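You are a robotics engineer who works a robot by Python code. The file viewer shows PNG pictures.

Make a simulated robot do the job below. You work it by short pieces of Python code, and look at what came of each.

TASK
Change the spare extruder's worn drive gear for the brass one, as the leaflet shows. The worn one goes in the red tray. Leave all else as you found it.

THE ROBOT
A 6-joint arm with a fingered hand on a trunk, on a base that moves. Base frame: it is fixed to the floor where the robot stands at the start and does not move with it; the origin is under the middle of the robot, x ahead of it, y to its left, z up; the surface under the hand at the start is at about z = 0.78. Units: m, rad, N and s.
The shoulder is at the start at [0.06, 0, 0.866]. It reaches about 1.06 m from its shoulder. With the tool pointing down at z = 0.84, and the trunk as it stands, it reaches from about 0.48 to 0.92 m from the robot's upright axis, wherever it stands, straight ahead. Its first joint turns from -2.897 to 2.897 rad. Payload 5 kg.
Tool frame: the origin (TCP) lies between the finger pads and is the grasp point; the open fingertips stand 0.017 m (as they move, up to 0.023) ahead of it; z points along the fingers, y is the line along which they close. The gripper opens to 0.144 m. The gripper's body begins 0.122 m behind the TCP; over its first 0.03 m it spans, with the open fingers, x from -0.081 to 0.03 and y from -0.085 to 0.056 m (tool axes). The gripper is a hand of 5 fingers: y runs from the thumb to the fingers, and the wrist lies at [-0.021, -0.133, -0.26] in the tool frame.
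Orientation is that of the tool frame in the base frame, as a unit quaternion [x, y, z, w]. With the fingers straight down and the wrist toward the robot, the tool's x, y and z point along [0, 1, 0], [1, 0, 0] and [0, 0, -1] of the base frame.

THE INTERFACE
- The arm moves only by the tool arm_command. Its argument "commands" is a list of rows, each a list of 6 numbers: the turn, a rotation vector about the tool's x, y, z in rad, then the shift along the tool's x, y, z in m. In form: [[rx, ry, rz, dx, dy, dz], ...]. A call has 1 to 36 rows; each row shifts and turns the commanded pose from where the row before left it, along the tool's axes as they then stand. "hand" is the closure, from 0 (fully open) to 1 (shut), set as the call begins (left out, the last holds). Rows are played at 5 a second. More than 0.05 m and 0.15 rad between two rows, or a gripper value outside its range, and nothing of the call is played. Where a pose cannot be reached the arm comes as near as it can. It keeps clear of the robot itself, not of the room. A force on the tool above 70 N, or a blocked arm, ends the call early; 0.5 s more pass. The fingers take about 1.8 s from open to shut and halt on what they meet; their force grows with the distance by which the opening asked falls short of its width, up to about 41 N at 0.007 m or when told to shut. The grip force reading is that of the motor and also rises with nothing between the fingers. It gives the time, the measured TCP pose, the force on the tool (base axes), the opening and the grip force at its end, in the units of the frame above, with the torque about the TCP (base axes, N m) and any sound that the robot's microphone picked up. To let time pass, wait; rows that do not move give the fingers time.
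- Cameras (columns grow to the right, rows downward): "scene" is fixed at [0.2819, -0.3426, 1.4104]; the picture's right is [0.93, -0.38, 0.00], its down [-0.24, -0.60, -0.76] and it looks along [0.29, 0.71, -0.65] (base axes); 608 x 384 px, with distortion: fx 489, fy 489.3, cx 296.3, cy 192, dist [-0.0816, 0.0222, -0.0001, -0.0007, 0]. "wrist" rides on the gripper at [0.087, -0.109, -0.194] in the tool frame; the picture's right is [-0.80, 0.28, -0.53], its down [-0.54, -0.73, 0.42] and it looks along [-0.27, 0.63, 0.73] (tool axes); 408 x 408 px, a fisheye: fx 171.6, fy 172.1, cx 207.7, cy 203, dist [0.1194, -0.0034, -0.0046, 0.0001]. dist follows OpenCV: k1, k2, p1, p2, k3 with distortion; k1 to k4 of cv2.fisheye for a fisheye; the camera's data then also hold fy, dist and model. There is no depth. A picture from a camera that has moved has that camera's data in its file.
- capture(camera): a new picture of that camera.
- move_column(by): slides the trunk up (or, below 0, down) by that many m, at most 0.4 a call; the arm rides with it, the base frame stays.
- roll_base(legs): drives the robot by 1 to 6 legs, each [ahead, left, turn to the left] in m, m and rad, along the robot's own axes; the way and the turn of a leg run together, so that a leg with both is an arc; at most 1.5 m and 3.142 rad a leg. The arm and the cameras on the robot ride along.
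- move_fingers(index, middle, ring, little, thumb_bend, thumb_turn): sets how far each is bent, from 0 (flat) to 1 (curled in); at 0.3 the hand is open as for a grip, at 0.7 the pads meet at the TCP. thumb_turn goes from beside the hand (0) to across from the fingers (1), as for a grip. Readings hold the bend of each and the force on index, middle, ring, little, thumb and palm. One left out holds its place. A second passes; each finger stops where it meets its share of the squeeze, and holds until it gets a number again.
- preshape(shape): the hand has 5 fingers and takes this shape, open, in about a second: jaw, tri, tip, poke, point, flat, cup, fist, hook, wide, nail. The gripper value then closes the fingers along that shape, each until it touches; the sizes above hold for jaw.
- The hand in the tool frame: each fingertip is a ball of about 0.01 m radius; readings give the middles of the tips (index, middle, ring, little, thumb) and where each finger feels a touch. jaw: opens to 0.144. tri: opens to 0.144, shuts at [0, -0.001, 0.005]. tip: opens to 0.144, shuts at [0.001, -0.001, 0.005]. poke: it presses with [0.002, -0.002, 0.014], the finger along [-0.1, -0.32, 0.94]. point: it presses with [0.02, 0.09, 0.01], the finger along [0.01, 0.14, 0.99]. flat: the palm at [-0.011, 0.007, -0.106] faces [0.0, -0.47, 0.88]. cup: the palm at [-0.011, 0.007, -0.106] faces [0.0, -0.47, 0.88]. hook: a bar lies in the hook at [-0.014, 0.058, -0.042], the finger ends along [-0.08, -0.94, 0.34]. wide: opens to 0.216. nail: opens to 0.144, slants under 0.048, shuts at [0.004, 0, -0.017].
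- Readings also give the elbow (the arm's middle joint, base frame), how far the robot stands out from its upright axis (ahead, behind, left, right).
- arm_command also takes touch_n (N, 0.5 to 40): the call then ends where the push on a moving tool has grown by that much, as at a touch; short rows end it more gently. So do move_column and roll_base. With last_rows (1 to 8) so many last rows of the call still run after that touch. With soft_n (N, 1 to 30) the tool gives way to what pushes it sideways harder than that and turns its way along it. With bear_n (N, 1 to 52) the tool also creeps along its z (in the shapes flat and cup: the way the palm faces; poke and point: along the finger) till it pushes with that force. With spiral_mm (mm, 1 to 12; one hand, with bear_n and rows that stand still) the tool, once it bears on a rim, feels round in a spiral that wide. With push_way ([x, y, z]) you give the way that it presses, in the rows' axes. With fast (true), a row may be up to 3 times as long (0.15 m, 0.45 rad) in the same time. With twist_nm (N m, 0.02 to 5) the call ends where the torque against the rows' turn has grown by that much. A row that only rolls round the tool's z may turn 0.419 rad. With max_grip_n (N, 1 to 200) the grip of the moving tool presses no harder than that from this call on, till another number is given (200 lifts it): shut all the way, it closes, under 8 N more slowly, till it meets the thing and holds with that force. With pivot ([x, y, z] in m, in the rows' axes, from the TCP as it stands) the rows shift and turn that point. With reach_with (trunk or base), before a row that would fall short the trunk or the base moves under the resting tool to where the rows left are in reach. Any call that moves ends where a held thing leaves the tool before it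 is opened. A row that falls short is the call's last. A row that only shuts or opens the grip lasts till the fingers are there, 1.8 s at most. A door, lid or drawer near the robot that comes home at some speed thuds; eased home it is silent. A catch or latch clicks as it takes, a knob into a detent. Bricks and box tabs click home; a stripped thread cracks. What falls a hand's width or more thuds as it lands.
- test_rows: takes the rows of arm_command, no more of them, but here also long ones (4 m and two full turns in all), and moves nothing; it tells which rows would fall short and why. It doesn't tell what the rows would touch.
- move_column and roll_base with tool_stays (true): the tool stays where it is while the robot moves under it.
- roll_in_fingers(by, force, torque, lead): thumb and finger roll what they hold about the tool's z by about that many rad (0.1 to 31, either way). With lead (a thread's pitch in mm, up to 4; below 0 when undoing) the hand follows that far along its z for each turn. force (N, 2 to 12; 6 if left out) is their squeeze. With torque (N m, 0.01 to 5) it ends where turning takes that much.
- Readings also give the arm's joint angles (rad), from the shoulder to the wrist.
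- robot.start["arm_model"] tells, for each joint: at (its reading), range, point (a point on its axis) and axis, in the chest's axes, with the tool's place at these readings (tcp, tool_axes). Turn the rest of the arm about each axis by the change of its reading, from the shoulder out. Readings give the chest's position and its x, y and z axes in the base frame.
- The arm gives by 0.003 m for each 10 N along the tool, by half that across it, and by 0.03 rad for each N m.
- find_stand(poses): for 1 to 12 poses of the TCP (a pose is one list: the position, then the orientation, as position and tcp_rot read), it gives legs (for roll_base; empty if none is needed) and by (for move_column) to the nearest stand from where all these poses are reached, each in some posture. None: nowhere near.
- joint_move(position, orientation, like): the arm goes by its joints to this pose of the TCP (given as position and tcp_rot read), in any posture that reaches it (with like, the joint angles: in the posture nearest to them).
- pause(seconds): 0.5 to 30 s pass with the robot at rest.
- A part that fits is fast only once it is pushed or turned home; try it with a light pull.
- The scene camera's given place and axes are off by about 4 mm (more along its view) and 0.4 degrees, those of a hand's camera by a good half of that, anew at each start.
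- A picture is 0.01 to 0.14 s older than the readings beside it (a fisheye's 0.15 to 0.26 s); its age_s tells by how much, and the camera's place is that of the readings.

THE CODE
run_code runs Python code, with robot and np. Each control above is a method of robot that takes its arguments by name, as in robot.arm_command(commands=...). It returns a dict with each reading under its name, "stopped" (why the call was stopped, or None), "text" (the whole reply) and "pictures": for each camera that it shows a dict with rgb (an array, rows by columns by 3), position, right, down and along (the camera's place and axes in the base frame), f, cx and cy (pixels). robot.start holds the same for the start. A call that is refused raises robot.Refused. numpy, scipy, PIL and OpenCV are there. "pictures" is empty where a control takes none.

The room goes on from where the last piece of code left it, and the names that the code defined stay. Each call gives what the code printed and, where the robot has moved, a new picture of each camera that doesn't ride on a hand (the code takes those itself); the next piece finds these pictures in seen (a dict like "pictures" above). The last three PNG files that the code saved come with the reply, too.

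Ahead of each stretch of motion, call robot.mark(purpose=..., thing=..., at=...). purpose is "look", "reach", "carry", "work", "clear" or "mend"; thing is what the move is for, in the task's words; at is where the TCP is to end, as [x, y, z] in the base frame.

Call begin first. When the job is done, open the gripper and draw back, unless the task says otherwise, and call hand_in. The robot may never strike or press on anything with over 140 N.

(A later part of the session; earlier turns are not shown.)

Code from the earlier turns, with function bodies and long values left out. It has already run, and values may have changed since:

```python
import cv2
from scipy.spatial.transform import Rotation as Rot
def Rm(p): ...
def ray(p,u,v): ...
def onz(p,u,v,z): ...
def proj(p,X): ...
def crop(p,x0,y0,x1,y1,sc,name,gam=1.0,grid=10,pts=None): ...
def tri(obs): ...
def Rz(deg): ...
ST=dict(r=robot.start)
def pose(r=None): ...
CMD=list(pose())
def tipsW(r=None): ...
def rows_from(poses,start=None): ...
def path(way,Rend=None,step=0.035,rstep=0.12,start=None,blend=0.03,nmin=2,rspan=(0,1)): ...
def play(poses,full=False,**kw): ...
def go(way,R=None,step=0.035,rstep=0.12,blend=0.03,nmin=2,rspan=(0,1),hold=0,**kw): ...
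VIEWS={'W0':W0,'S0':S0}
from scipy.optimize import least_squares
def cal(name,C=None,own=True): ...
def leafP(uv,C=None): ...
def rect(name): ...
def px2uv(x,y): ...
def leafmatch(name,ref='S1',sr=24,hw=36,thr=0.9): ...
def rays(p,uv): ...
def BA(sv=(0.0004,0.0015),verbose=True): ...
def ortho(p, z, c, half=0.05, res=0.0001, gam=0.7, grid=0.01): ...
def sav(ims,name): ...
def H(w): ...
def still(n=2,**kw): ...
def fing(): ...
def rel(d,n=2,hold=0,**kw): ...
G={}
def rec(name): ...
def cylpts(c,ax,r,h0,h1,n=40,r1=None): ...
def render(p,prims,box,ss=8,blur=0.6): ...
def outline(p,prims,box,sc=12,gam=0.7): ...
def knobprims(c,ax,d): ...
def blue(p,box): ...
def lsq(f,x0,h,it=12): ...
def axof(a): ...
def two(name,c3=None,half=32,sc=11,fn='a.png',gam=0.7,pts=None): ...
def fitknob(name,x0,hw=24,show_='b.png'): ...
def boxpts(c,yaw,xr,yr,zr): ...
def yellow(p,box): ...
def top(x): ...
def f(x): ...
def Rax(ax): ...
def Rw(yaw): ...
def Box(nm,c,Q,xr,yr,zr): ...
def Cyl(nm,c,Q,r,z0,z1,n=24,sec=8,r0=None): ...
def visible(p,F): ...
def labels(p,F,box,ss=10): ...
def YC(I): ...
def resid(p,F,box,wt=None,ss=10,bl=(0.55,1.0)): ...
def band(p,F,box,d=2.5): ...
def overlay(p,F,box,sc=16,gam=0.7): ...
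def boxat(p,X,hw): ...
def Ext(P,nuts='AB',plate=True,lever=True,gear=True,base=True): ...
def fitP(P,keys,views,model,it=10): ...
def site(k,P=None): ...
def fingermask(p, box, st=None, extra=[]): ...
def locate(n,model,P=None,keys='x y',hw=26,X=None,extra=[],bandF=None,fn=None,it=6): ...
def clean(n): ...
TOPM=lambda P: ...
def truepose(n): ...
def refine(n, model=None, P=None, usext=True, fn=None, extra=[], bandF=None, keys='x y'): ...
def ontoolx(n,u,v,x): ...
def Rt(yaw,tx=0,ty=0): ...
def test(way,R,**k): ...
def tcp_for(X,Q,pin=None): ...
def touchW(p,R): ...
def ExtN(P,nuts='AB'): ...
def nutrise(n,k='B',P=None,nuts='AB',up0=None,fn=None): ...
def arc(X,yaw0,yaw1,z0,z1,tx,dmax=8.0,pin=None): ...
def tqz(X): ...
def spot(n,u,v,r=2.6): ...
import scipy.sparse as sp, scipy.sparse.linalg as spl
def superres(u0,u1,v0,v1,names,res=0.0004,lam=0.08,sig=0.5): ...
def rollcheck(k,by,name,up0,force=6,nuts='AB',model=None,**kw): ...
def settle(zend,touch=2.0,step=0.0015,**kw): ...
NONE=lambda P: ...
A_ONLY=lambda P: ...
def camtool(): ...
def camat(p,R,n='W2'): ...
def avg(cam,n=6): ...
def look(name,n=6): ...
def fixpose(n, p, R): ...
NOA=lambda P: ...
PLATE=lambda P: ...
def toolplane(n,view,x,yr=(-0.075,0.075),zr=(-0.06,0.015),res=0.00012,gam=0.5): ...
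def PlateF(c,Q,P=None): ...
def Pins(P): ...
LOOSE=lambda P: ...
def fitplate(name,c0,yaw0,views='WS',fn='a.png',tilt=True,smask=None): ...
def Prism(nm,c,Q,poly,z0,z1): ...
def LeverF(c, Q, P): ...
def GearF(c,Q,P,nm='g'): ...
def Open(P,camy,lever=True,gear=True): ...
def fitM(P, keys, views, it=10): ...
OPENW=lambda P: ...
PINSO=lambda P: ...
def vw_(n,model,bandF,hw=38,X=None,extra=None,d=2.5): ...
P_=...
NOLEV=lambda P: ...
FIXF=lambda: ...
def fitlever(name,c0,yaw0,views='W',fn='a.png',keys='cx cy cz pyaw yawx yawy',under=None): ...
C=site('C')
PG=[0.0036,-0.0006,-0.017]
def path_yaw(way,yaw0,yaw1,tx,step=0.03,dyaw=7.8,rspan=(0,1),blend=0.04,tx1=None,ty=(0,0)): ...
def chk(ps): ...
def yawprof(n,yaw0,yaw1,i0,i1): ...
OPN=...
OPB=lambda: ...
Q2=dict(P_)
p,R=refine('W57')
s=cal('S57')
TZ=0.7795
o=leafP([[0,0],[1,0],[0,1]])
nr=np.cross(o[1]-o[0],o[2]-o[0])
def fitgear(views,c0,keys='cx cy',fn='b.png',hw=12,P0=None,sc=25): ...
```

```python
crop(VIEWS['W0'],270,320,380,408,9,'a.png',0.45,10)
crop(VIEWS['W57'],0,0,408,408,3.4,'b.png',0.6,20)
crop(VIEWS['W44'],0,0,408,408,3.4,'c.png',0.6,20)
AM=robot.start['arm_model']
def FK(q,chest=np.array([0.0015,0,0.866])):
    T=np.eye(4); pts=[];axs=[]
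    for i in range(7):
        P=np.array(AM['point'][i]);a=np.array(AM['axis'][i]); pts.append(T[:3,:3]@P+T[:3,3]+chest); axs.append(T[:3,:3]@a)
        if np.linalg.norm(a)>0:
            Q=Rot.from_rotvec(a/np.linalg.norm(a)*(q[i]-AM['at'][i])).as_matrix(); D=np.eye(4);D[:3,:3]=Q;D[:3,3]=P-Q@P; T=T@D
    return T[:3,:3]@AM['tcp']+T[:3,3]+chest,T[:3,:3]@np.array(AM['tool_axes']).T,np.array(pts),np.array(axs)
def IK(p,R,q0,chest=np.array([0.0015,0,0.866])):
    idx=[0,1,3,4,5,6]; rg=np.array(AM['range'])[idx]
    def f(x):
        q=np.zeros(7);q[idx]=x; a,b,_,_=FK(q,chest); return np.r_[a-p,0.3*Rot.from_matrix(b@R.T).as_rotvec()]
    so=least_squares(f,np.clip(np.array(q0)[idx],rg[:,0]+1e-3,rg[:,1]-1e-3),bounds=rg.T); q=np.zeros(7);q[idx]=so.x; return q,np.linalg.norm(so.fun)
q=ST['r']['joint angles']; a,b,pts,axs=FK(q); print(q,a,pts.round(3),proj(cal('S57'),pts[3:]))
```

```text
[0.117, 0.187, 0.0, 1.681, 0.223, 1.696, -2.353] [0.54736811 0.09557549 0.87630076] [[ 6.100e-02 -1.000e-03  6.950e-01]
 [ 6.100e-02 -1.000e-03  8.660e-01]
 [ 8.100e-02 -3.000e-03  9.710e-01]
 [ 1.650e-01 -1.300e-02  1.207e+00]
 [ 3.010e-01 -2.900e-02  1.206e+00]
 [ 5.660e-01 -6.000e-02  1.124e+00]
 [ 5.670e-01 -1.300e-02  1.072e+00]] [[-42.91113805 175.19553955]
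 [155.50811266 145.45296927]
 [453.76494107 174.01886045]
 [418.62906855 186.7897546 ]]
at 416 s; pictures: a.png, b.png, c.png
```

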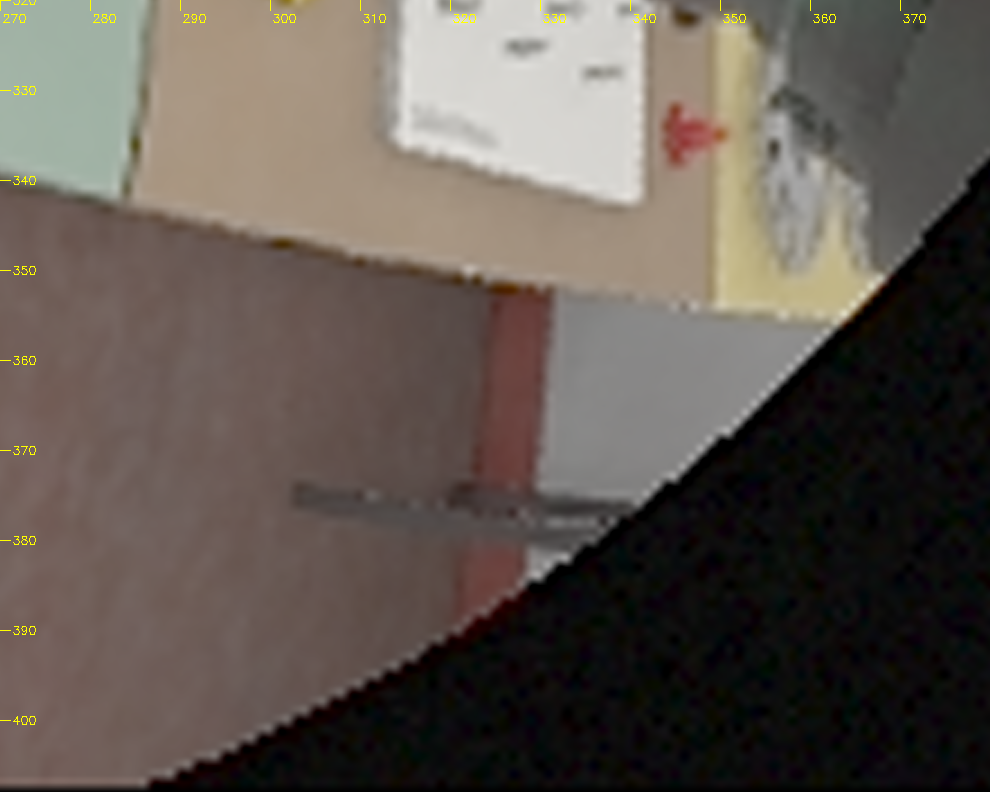

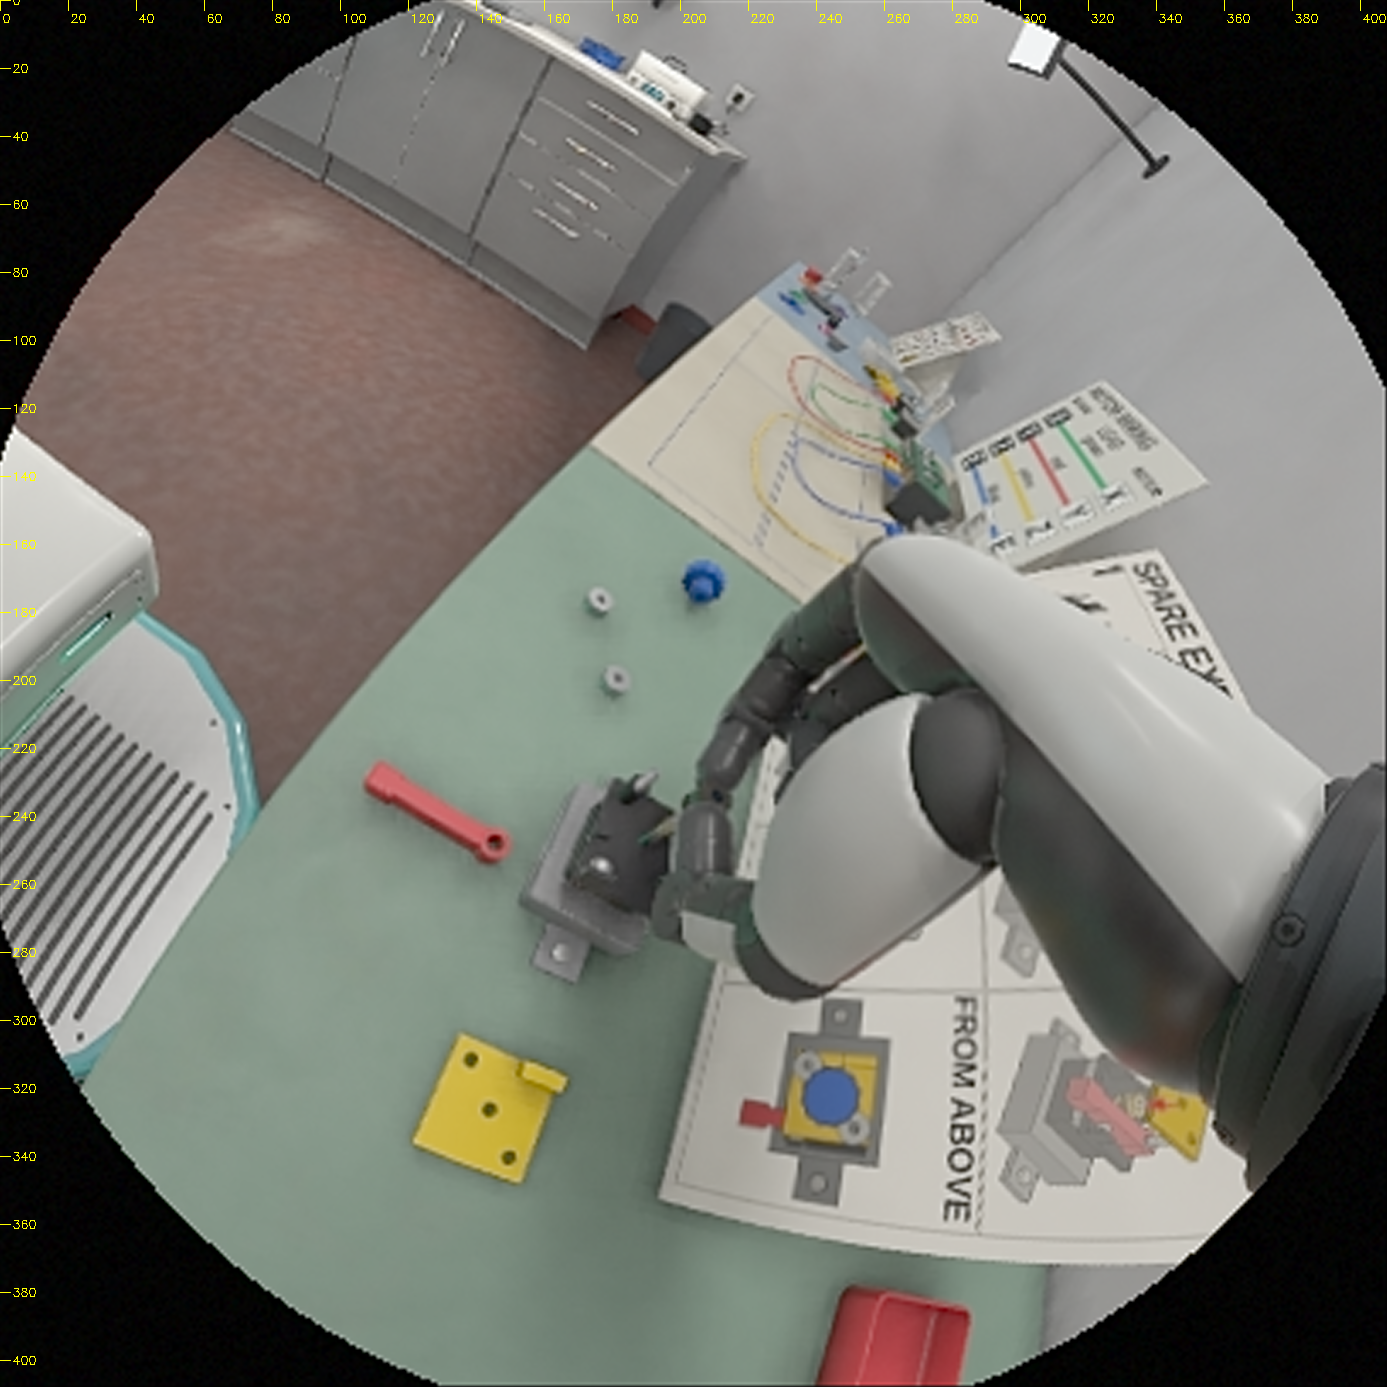

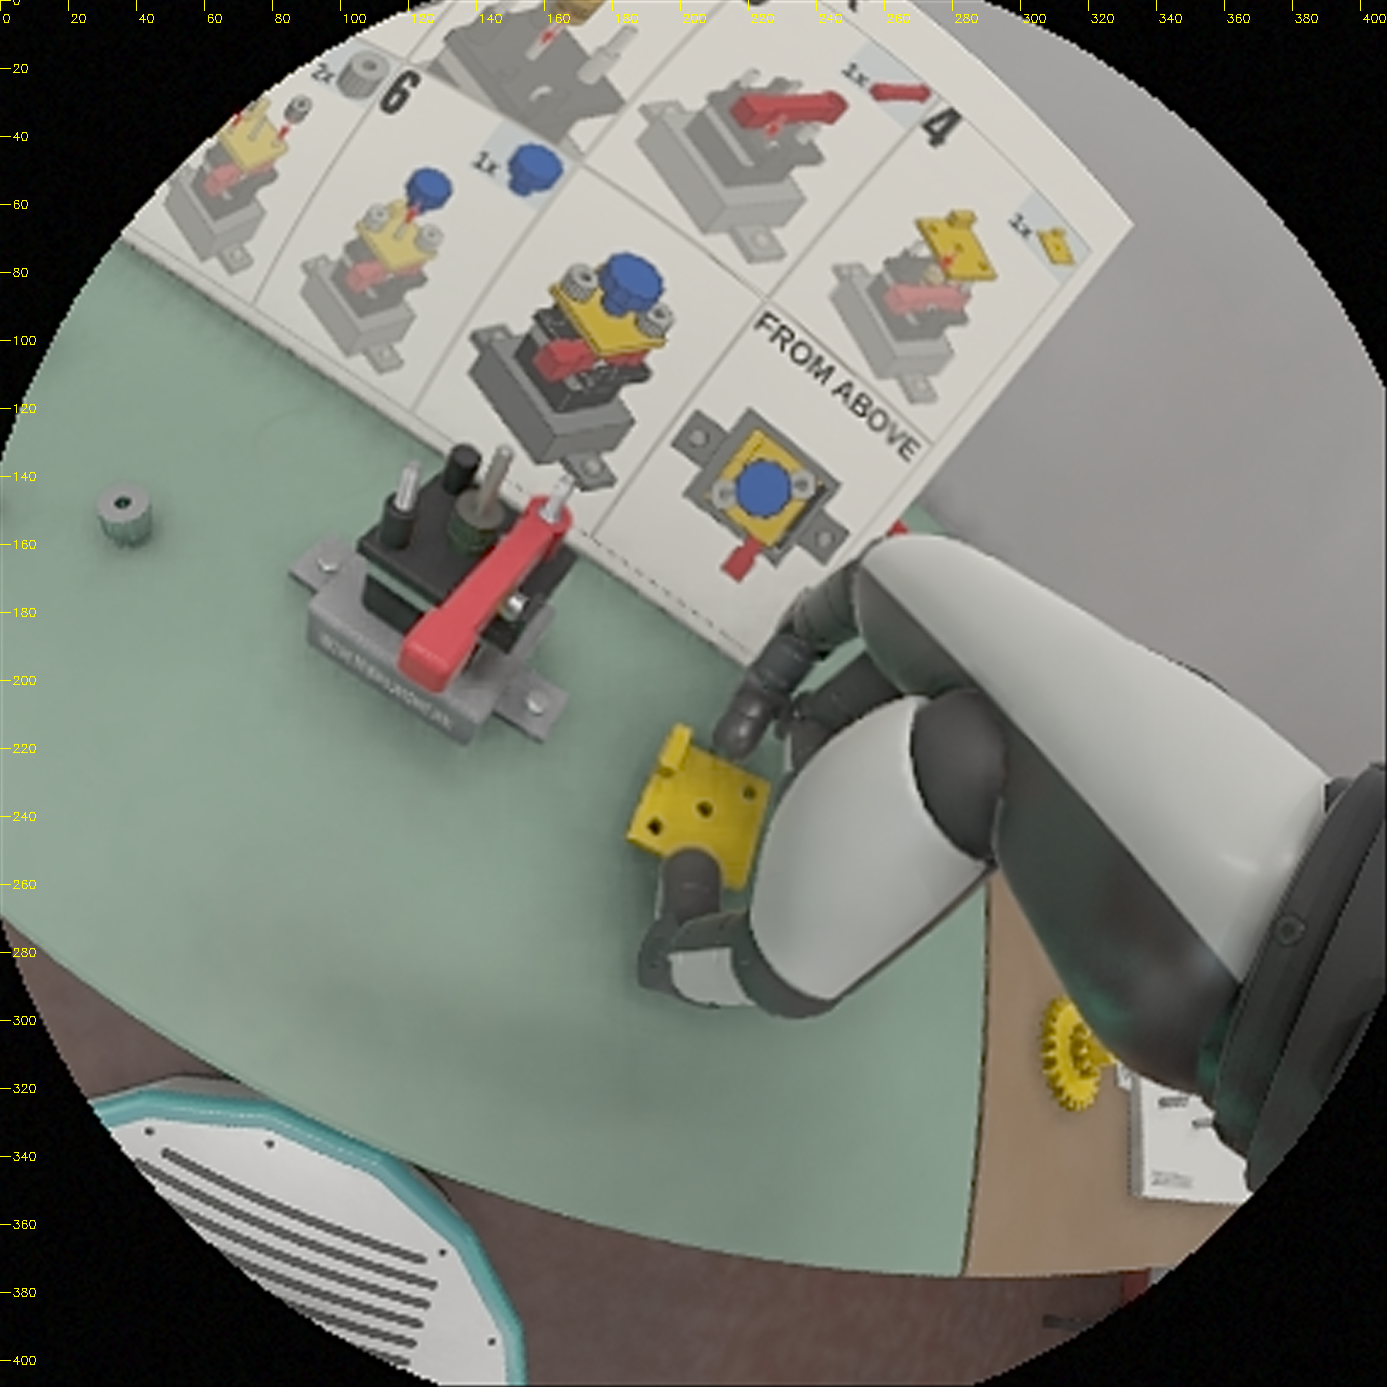

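```python
c=cal('W44'); gy,gz=np.meshgrid(np.arange(0.135,0.055,-0.00006),np.arange(0.808,0.775,-0.00006))
ims=[]
for n in ('W44','W45'):
    c=cal(n); uv=proj(c,np.c_[np.full(gy.size,0.5135),gy.ravel(),gz.ravel()]).reshape(gy.shape+(2,)).astype(np.float32)
    o=cv2.remap(c['rgb'].astype(np.float32),uv[...,0],uv[...,1],cv2.INTER_LANCZOS4); o=(o-40)*2.6; ims.append(np.clip(o,0,255).astype(np.uint8))
sav(np.vstack(ims),'a.png')
# tray rim from two cameras
w=cal('W15')
sav([crop(VIEWS['W15'],260,305,315,380,11,None,.6,5)],'b.png')
for z in (.795,.80,.805,.81): print(z,[onz(s,u,v,z).round(3)[:2] for u,v in ((517.5,313),(561,302),(563,382.5))])
```

```text
0.795 [array([ 0.772, -0.065]), array([ 0.852, -0.076]), array([ 0.751, -0.182])]
0.8 [array([ 0.768, -0.067]), array([ 0.848, -0.079]), array([ 0.747, -0.183])]
0.805 [array([ 0.764, -0.069]), array([ 0.843, -0.081]), array([ 0.743, -0.185])]
0.81 [array([ 0.76 , -0.071]), array([ 0.838, -0.083]), array([ 0.739, -0.186])]
at 416 s; pictures: a.png, b.png
```

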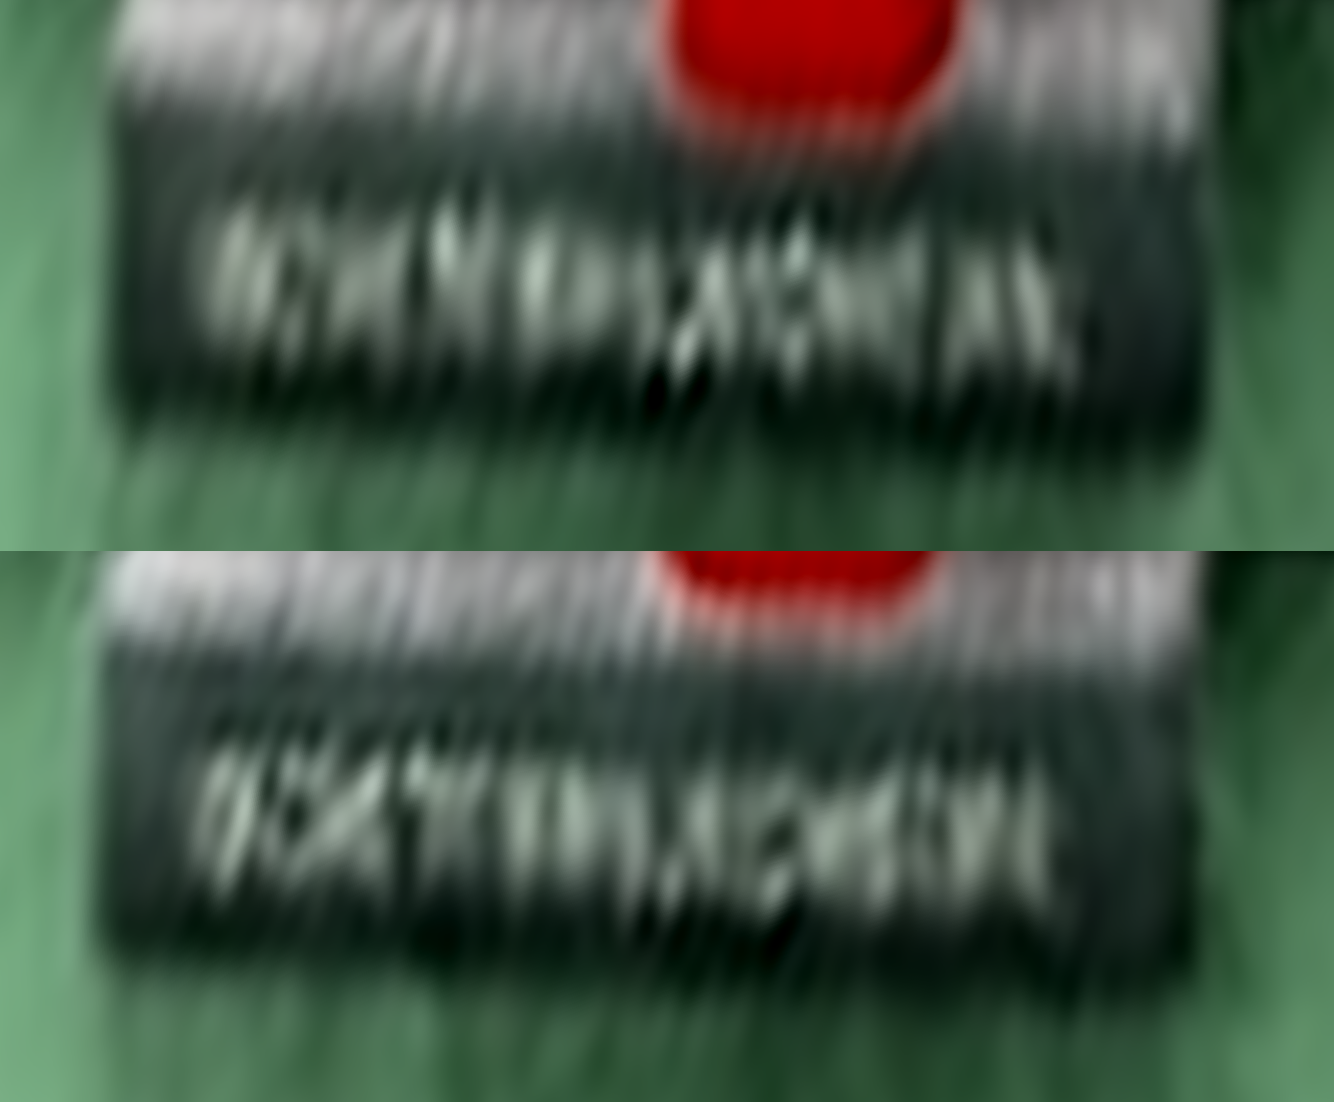

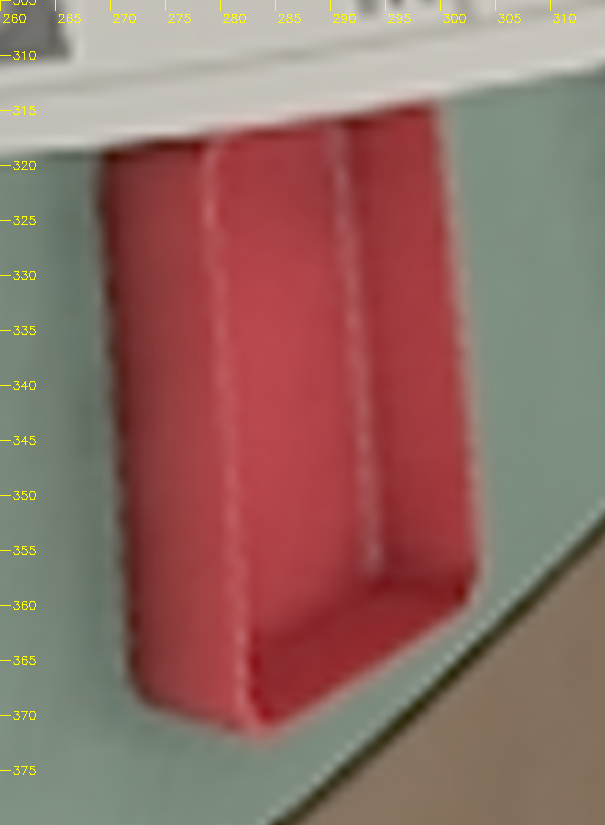

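```python
def sr_plane(X,shape,names,lam=0.1,sig=0.5):
    Hh,Ww=shape; N=len(X); As=[];bs=[]
    for n in names:
        p=cal(n); uv=proj(p,X); rows=[];cols=[];vals=[]; iu=np.round(uv).astype(int)
        for dx in (-1,0,1):
            for dy in (-1,0,1):
                q=iu+[dx,dy]; rows.append(q[:,1]*1000+q[:,0]); cols.append(np.arange(N)); vals.append(np.exp(-((q-uv)**2).sum(1)/2/sig**2))
        rows=np.concatenate(rows); un,inv=np.unique(rows,return_inverse=True)
        A=sp.csr_matrix((np.concatenate(vals),(inv,np.concatenate(cols))),shape=(len(un),N)); s_=np.asarray(A.sum(1)).ravel(); k=s_>0.7*np.median(s_)
        A=sp.diags(1/s_[k])@A[k]; b=p['rgb'][un[k]//1000,un[k]%1000].mean(1); b=b/b.mean(); As.append(A);bs.append(b)
    A=sp.vstack(As).tocsr();b=np.concatenate(bs); D=lambda n: sp.diags([-1.,1.],[0,1],shape=(n-1,n))
    Dm=sp.vstack([sp.kron(sp.eye(Hh),D(Ww)),2*sp.kron(D(Hh),sp.eye(Ww))])
    return spl.spsolve((A.T@A+lam**2*Dm.T@Dm).tocsc(),A.T@b).reshape(Hh,Ww)
gy,gz=np.meshgrid(np.arange(0.131,0.06,-0.0003),np.arange(0.799,0.783,-0.0003)); ims=[]
for x0 in (0.512,0.513,0.514,0.515):
    X=np.c_[x0+(gy.ravel()-.0955)*0.0225,gy.ravel(),gz.ravel()]
    o=sr_plane(X,gy.shape,['W44','W45'],0.08); ims.append(cv2.resize(np.clip((o-0.7)*330,0,255).astype(np.uint8),None,fx=4,fy=4,interpolation=cv2.INTER_CUBIC))
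sav(np.vstack(ims),'a.png')
print(tri([(cal('S57'),(563,382.3)),(cal('W15'),(283,371.3))]))
print(onz(cal('W15'),272,368.5,TZ),onz(cal('W15'),303.3,358.5,.808),onz(cal('S57'),512,326,TZ))
```

```text
(array([ 0.74066816, -0.18543541,  0.80962762]), [array([ 0.22, -0.35]), array([-0.24,  0.13])])
[ 0.7431918  -0.18667975  0.7795    ] [ 0.82703429 -0.19955258  0.808     ] [ 0.75972483 -0.07325301  0.7795    ]
at 416 s; pictures: a.png
```

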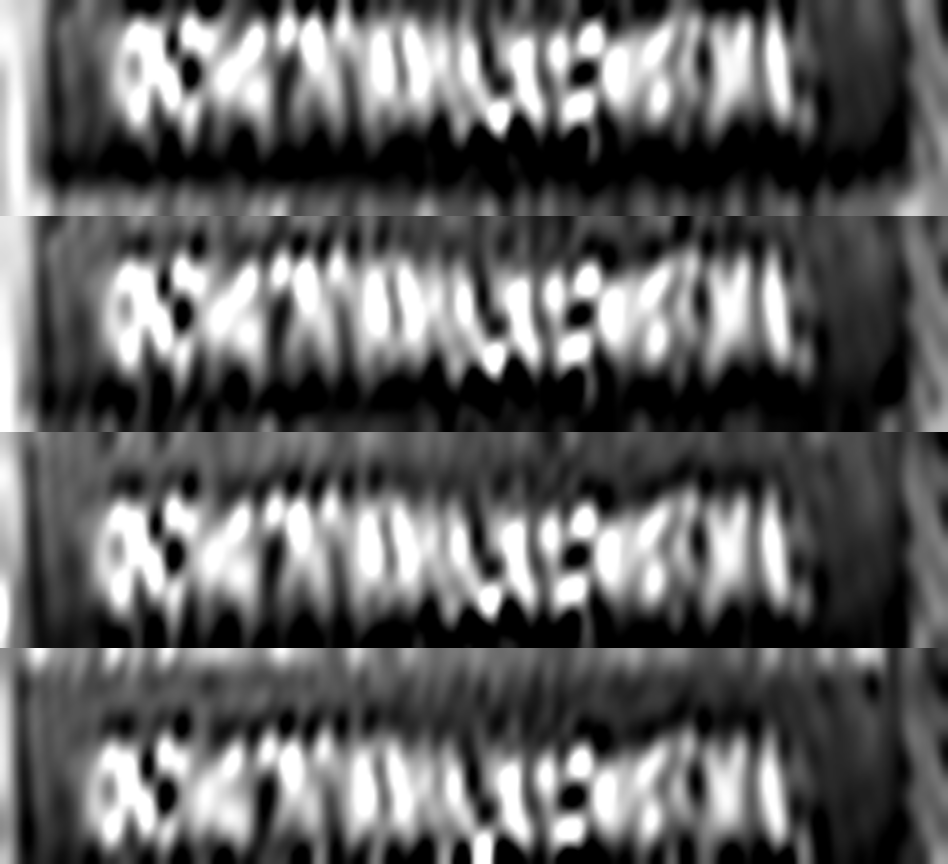

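```python
HS=np.array([[.003,-.016,-.019,.011],[.003,-.044,-.022,.015],[.001,-.049,-.06,.017],[0,-.046,-.09,.022],[0,-.045,-.125,.028],
 [.004,.014,-.016,.009],[.004,.036,-.025,.011],[.006,.055,-.046,.012],[.01,.045,-.095,.018],
 [-.015,.035,-.046,.013],[-.039,.033,-.052,.013],[-.06,.03,-.06,.013],[-.015,.043,-.095,.017],[-.04,.04,-.098,.017],[-.065,.035,-.105,.017],[-.052,-.01,-.09,.011],
 [-.02,-.01,-.13,.045],[-.05,-.005,-.13,.032],[-.045,-.04,-.155,.032],[-.021,-.06,-.17,.042],[-.021,-.09,-.2,.043],[.087,-.112,-.2,.026],[.05,-.11,-.215,.02],[.06,-.14,-.235,.015]])
def spheres(p,R,q,chest=np.array([0.0015,0,0.866])):
    _,_,pts,axs=FK(q,chest); S=[np.r_[p+R@h[:3],h[3]] for h in HS]
    for a,b,r0,r1 in ((pts[3],pts[4],.06,.055),(pts[4],pts[5],.05,.042)):
        for f in np.linspace(0,1,8): S.append(np.r_[a+(b-a)*f,r0+(r1-r0)*f])
    S+=[np.r_[pts[5],.052],np.r_[(pts[5]+pts[6])/2,.045],np.r_[pts[6],.04]]
    return np.array(S)
def drawS(n):
    c=cal('S'+n); st=c['state']; p,R=pose(st); S=spheres(p,R,st['joint angles']); o=crop(c,0,0,608,384,2.6,None,.7,0)
    for s_ in S:
        uv=proj(c,s_[:3])[0]; d=np.linalg.norm(s_[:3]-c['position'])
        if (s_[:3]-c['position'])@c['along']>0.1 and abs(uv).max()<900: cv2.circle(o,tuple((uv*2.6).astype(int)),int(2.6*489*s_[3]/((s_[:3]-c['position'])@c['along'])),(255,0,255),1,cv2.LINE_AA)
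    return o
sav(drawS('50'),'a.png'); sav(drawS('57'),'b.png'); sav(drawS('43'),'c.png')
```

```text
at 416 s; pictures: a.png, b.png, c.png
```

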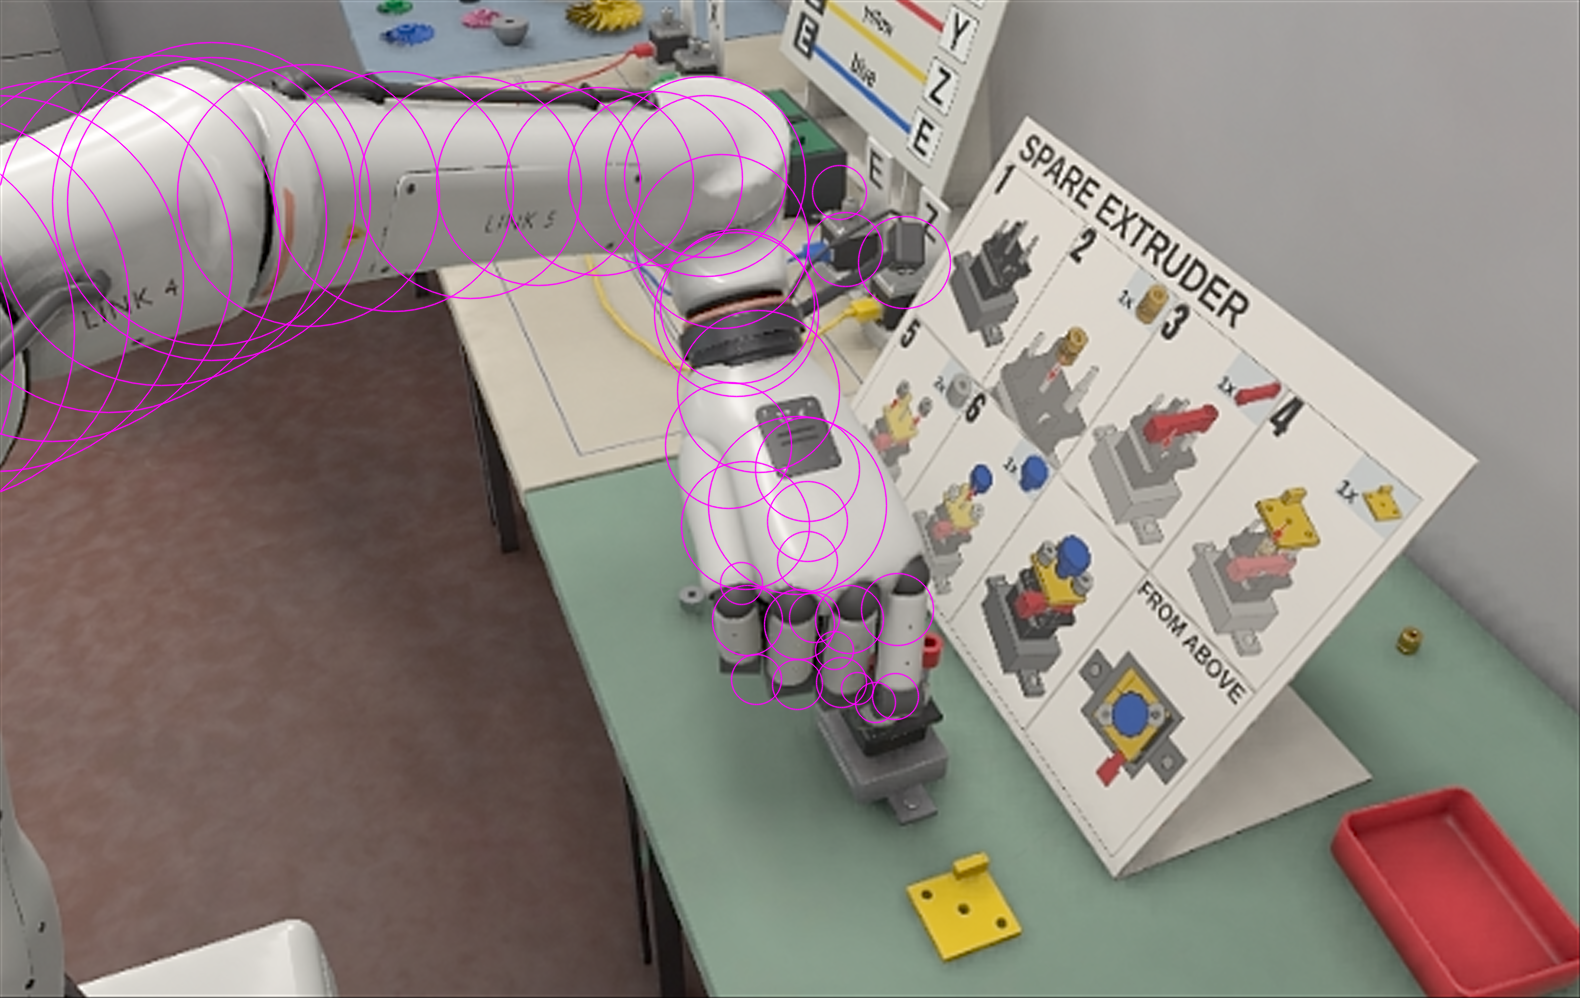

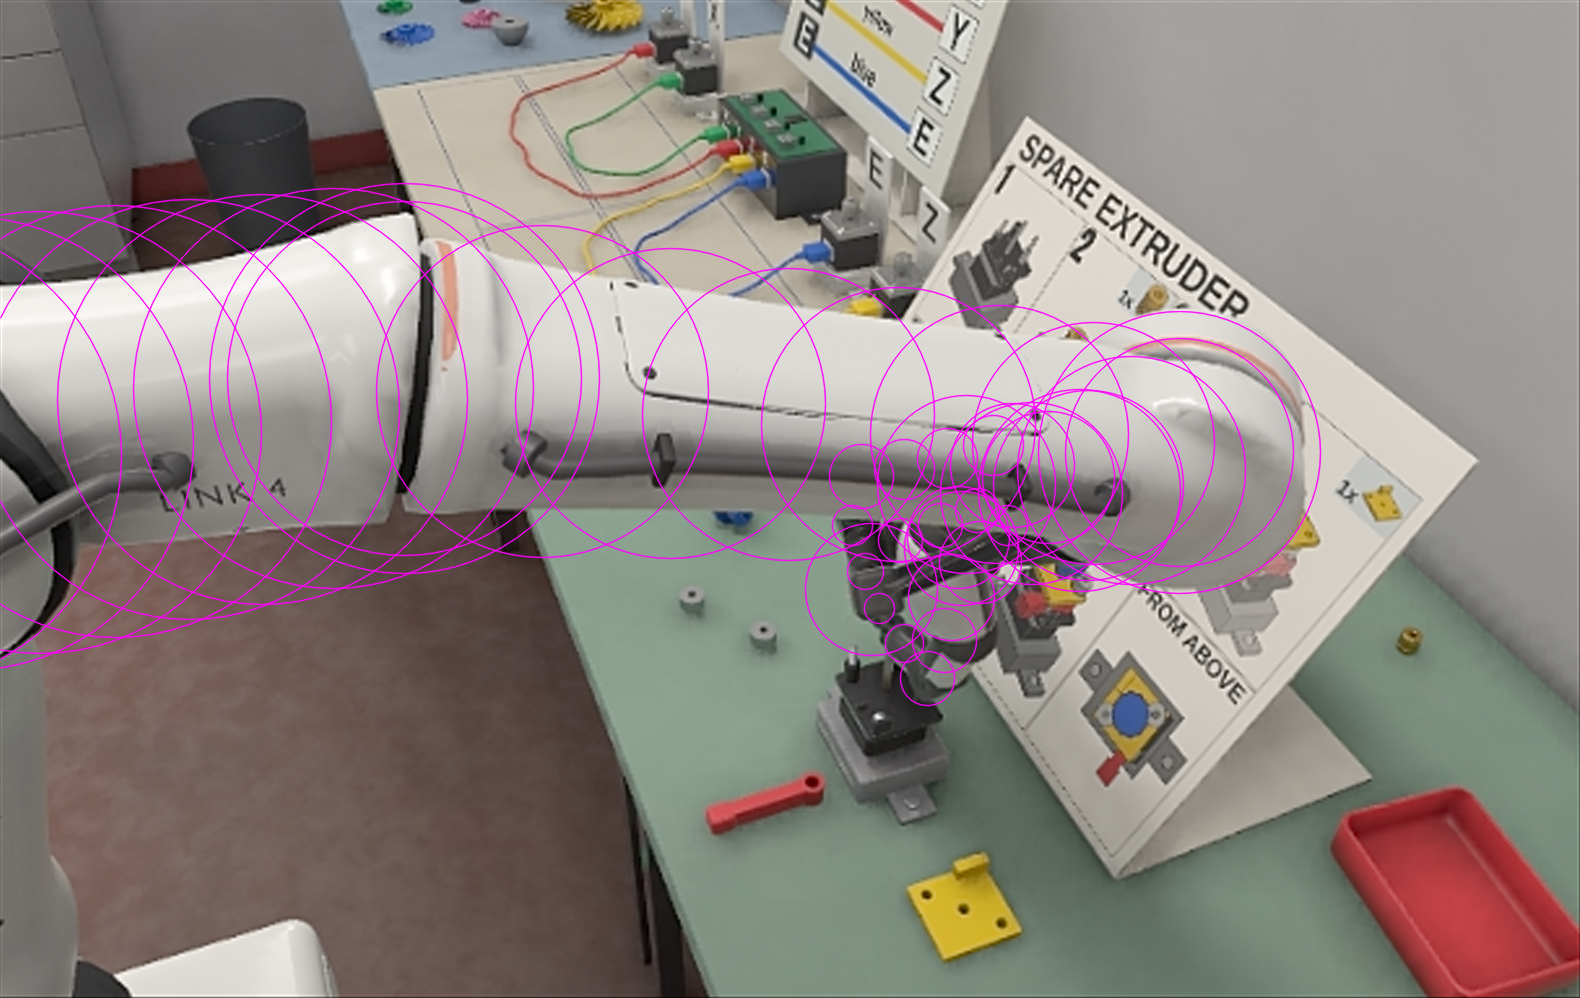

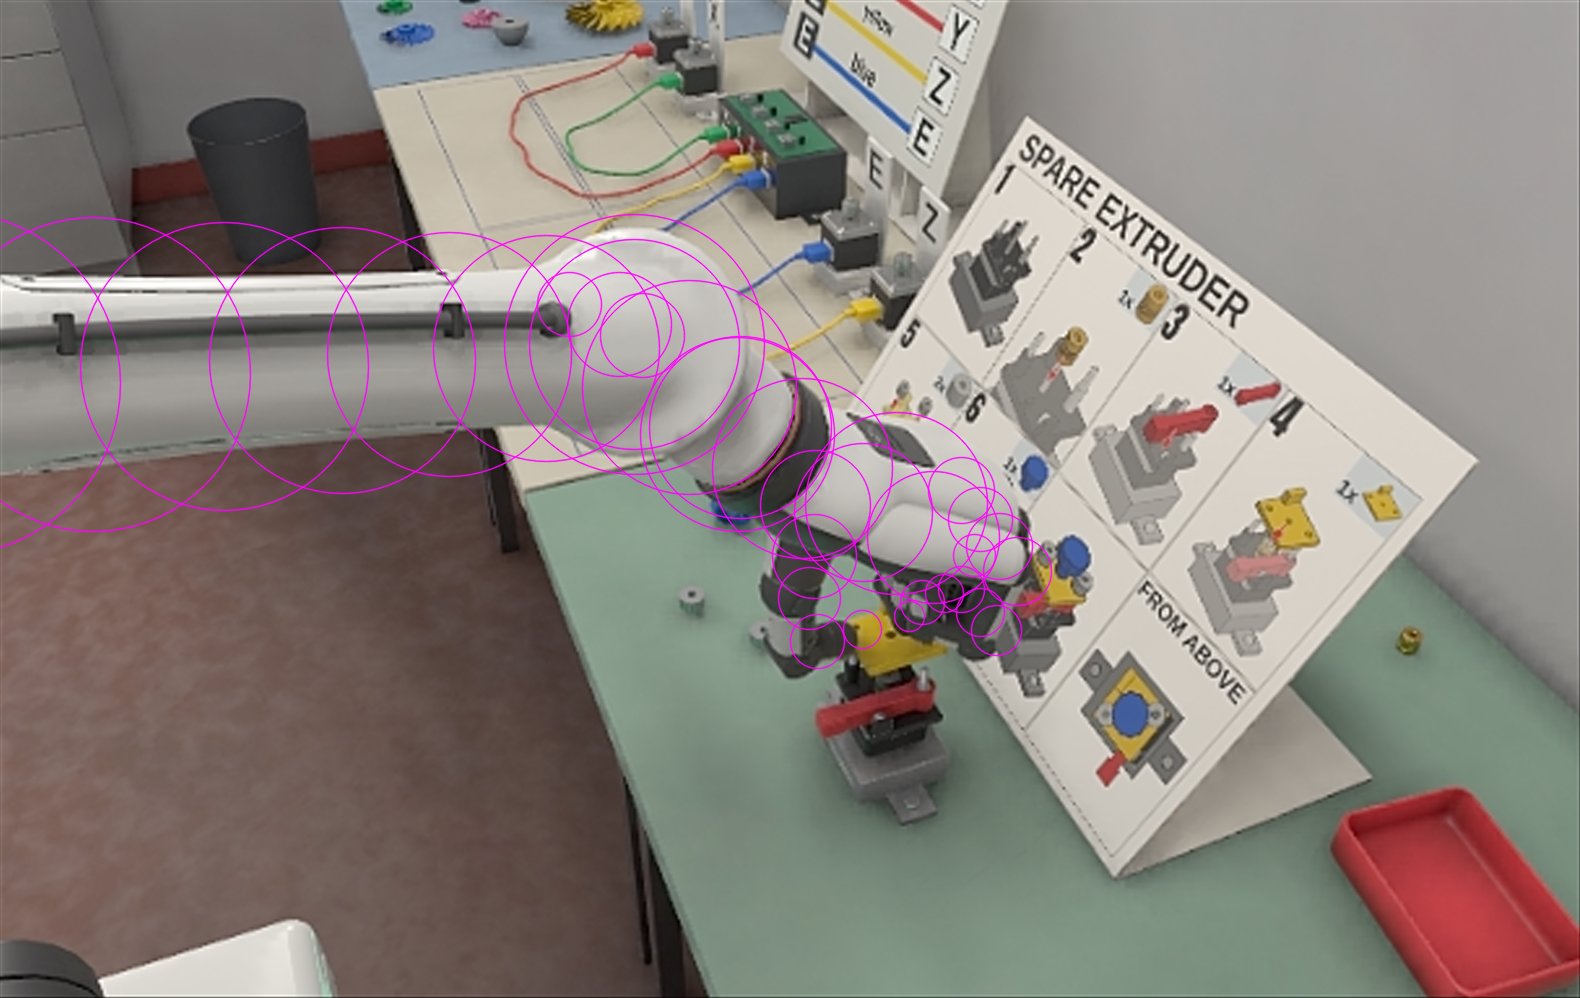

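```python
L0=np.array([0.625,-0.044,0.785]); LA=np.array([0.005,0.423,0]); LB=np.array([0.150,0,0.262])
def dleaf(S):
    d=S[:,:3]-L0; a=np.clip(d@LA/(LA@LA),0,1); b=np.clip(d@LB/(LB@LB),0,1)
    return np.linalg.norm(d-np.outer(a,LA)-np.outer(b,LB),axis=1)-S[:,3]
def Rl(yaw,lean,tx=-5): return Rz(yaw)@Rot.from_euler('y',lean,degrees=True).as_matrix()@Rot.from_euler('x',tx,degrees=True).as_matrix()
print('wrist offset with lean -15',Rl(90,-15)@[-.021,-.133,-.26],' +15',Rl(90,15)@[-.021,-.133,-.26])
GB=np.array([0.9214,0.0345,0.791]); q0=ST['r']['joint angles']
for base in ((0,0,0),(0,0,.14),(0.06,0,0),(0.06,-0.1,0),(0.12,-0.1,0),(0.12,-0.2,0)):
    ch=np.array([0.0015,0,0.866])+base
    for yaw in (60,75,90):
        row=[]
        for lean in (0,8,15,22,30):
            Q=Rl(yaw,-lean); t=tcp_for(GB,Q,PG); q,e=IK(t,Q,[0.1,0.8,0,0.7,0.3,1.9,-2.2],ch); S=spheres(t,Q,q,ch)
            row.append('%2d:%s leaf%4.0f x%5.0f el%.2f'%(lean,'ok' if e<1e-4 else '--',dleaf(S).min()*1000,(S[:,0]+S[:,3]).max()*1000,q[3]))
        print(base,yaw,' | '.join(row))
```

```text
wrist offset with lean -15 [-0.04375228 -0.15515439  0.24442351]  +15 [ 0.08432117 -0.15515439  0.23355311]
(0, 0, 0) 60  0:-- leaf   7 x 1012 el0.21 |  8:-- leaf  -3 x 1000 el0.21 | 15:-- leaf -10 x  991 el0.21 | 22:ok leaf -23 x  984 el0.68 | 30:ok leaf -38 x  976 el0.94
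(0, 0, 0) 75  0:-- leaf  11 x 1012 el0.21 |  8:-- leaf   7 x  999 el0.21 | 15:-- leaf   3 x  989 el0.21 | 22:-- leaf   0 x  982 el0.21 | 30:ok leaf  -2 x  973 el0.66
(0, 0, 0) 90  0:-- leaf   9 x 1007 el0.21 |  8:-- leaf  10 x  994 el0.21 | 15:-- leaf  11 x  984 el0.21 | 22:-- leaf  13 x  976 el0.21 | 30:-- leaf  16 x  967 el0.21
(0, 0, 0.14) 60  0:-- leaf   7 x 1012 el0.21 |  8:-- leaf  -2 x 1000 el0.21 | 15:ok leaf  -9 x  991 el0.54 | 22:ok leaf -21 x  984 el0.82 | 30:ok leaf -38 x  976 el1.03
(0, 0, 0.14) 75  0:-- leaf  11 x 1012 el0.21 |  8:-- leaf   7 x  999 el0.21 | 15:-- leaf   4 x  989 el0.21 | 22:ok leaf   3 x  982 el0.36 | 30:ok leaf  -2 x  973 el0.79
(0, 0, 0.14) 90  0:-- leaf   8 x 1007 el0.21 |  8:-- leaf   9 x  994 el0.21 | 15:-- leaf  11 x  984 el0.21 | 22:-- leaf  13 x  976 el0.21 | 30:-- leaf  18 x  967 el0.21
(0.06, 0, 0) 60  0:-- leaf   4 x 1012 el0.21 |  8:ok leaf  -3 x 1000 el0.75 | 15:ok leaf -10 x  991 el0.96 | 22:ok leaf -22 x  984 el1.13 | 30:ok leaf -38 x  976 el1.29
(0.06, 0, 0) 75  0:-- leaf   8 x 1012 el0.21 |  8:-- leaf   4 x  999 el0.21 | 15:ok leaf   5 x  989 el0.65 | 22:ok leaf   3 x  982 el0.91 | 30:ok leaf  -3 x  973 el1.12
(0.06, 0, 0) 90  0:-- leaf   5 x 1007 el0.21 |  8:-- leaf   6 x  994 el0.21 | 15:-- leaf   9 x  984 el0.21 | 22:ok leaf  13 x  976 el0.48 | 30:ok leaf  18 x  967 el0.84
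(0.06, -0.1, 0) 60  0:ok leaf  21 x 1012 el0.47 |  8:ok leaf   8 x 1000 el0.80 | 15:ok leaf  -4 x  991 el0.99 | 22:ok leaf -17 x  984 el1.14 | 30:ok leaf -38 x  976 el1.29
(0.06, -0.1, 0) 75  0:-- leaf  28 x 1012 el0.21 |  8:-- leaf  21 x  999 el0.21 | 15:ok leaf  16 x  989 el0.73 | 22:ok leaf  13 x  982 el0.96 | 30:ok leaf   3 x  973 el1.15
(0.06, -0.1, 0) 90  0:-- leaf  28 x 1007 el0.21 |  8:-- leaf  27 x  994 el0.21 | 15:-- leaf  27 x  984 el0.21 | 22:ok leaf  29 x  976 el0.62 | 30:ok leaf  29 x  967 el0.92
(0.12, -0.1, 0) 60  0:ok leaf  23 x 1012 el1.04 |  8:ok leaf   8 x 1000 el1.20 | 15:ok leaf  -5 x  991 el1.32 | 22:ok leaf -16 x  984 el1.44 | 30:ok leaf -38 x  976 el1.56
(0.12, -0.1, 0) 75  0:ok leaf  28 x 1012 el0.74 |  8:ok leaf  23 x  999 el0.98 | 15:ok leaf  16 x  989 el1.15 | 22:ok leaf  13 x  982 el1.30 | 30:ok leaf   3 x  973 el1.45
(0.12, -0.1, 0) 90  0:-- leaf  24 x 1007 el0.21 |  8:ok leaf  25 x  994 el0.65 | 15:ok leaf  27 x  984 el0.91 | 22:ok leaf  29 x  976 el1.10 | 30:ok leaf  29 x  967 el1.28
(0.12, -0.2, 0) 60  0:ok leaf  25 x 1012 el1.00 |  8:ok leaf  14 x 1000 el1.15 | 15:ok leaf  -1 x  991 el1.27 | 22:ok leaf -15 x  984 el1.38 | 30:ok leaf -38 x  976 el1.49
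(0.12, -0.2, 0) 75  0:ok leaf  45 x 1012 el0.69 |  8:ok leaf  34 x  999 el0.94 | 15:ok leaf  24 x  989 el1.11 | 22:ok leaf  17 x  982 el1.26 | 30:ok leaf   6 x  973 el1.40
(0.12, -0.2, 0) 90  0:-- leaf  50 x 1007 el0.21 |  8:ok leaf  46 x  994 el0.59 | 15:ok leaf  43 x  984 el0.87 | 22:ok leaf  41 x  976 el1.07 | 30:ok leaf  41 x  967 el1.25
at 416 s; pictures: none, as the robot has not moved
```

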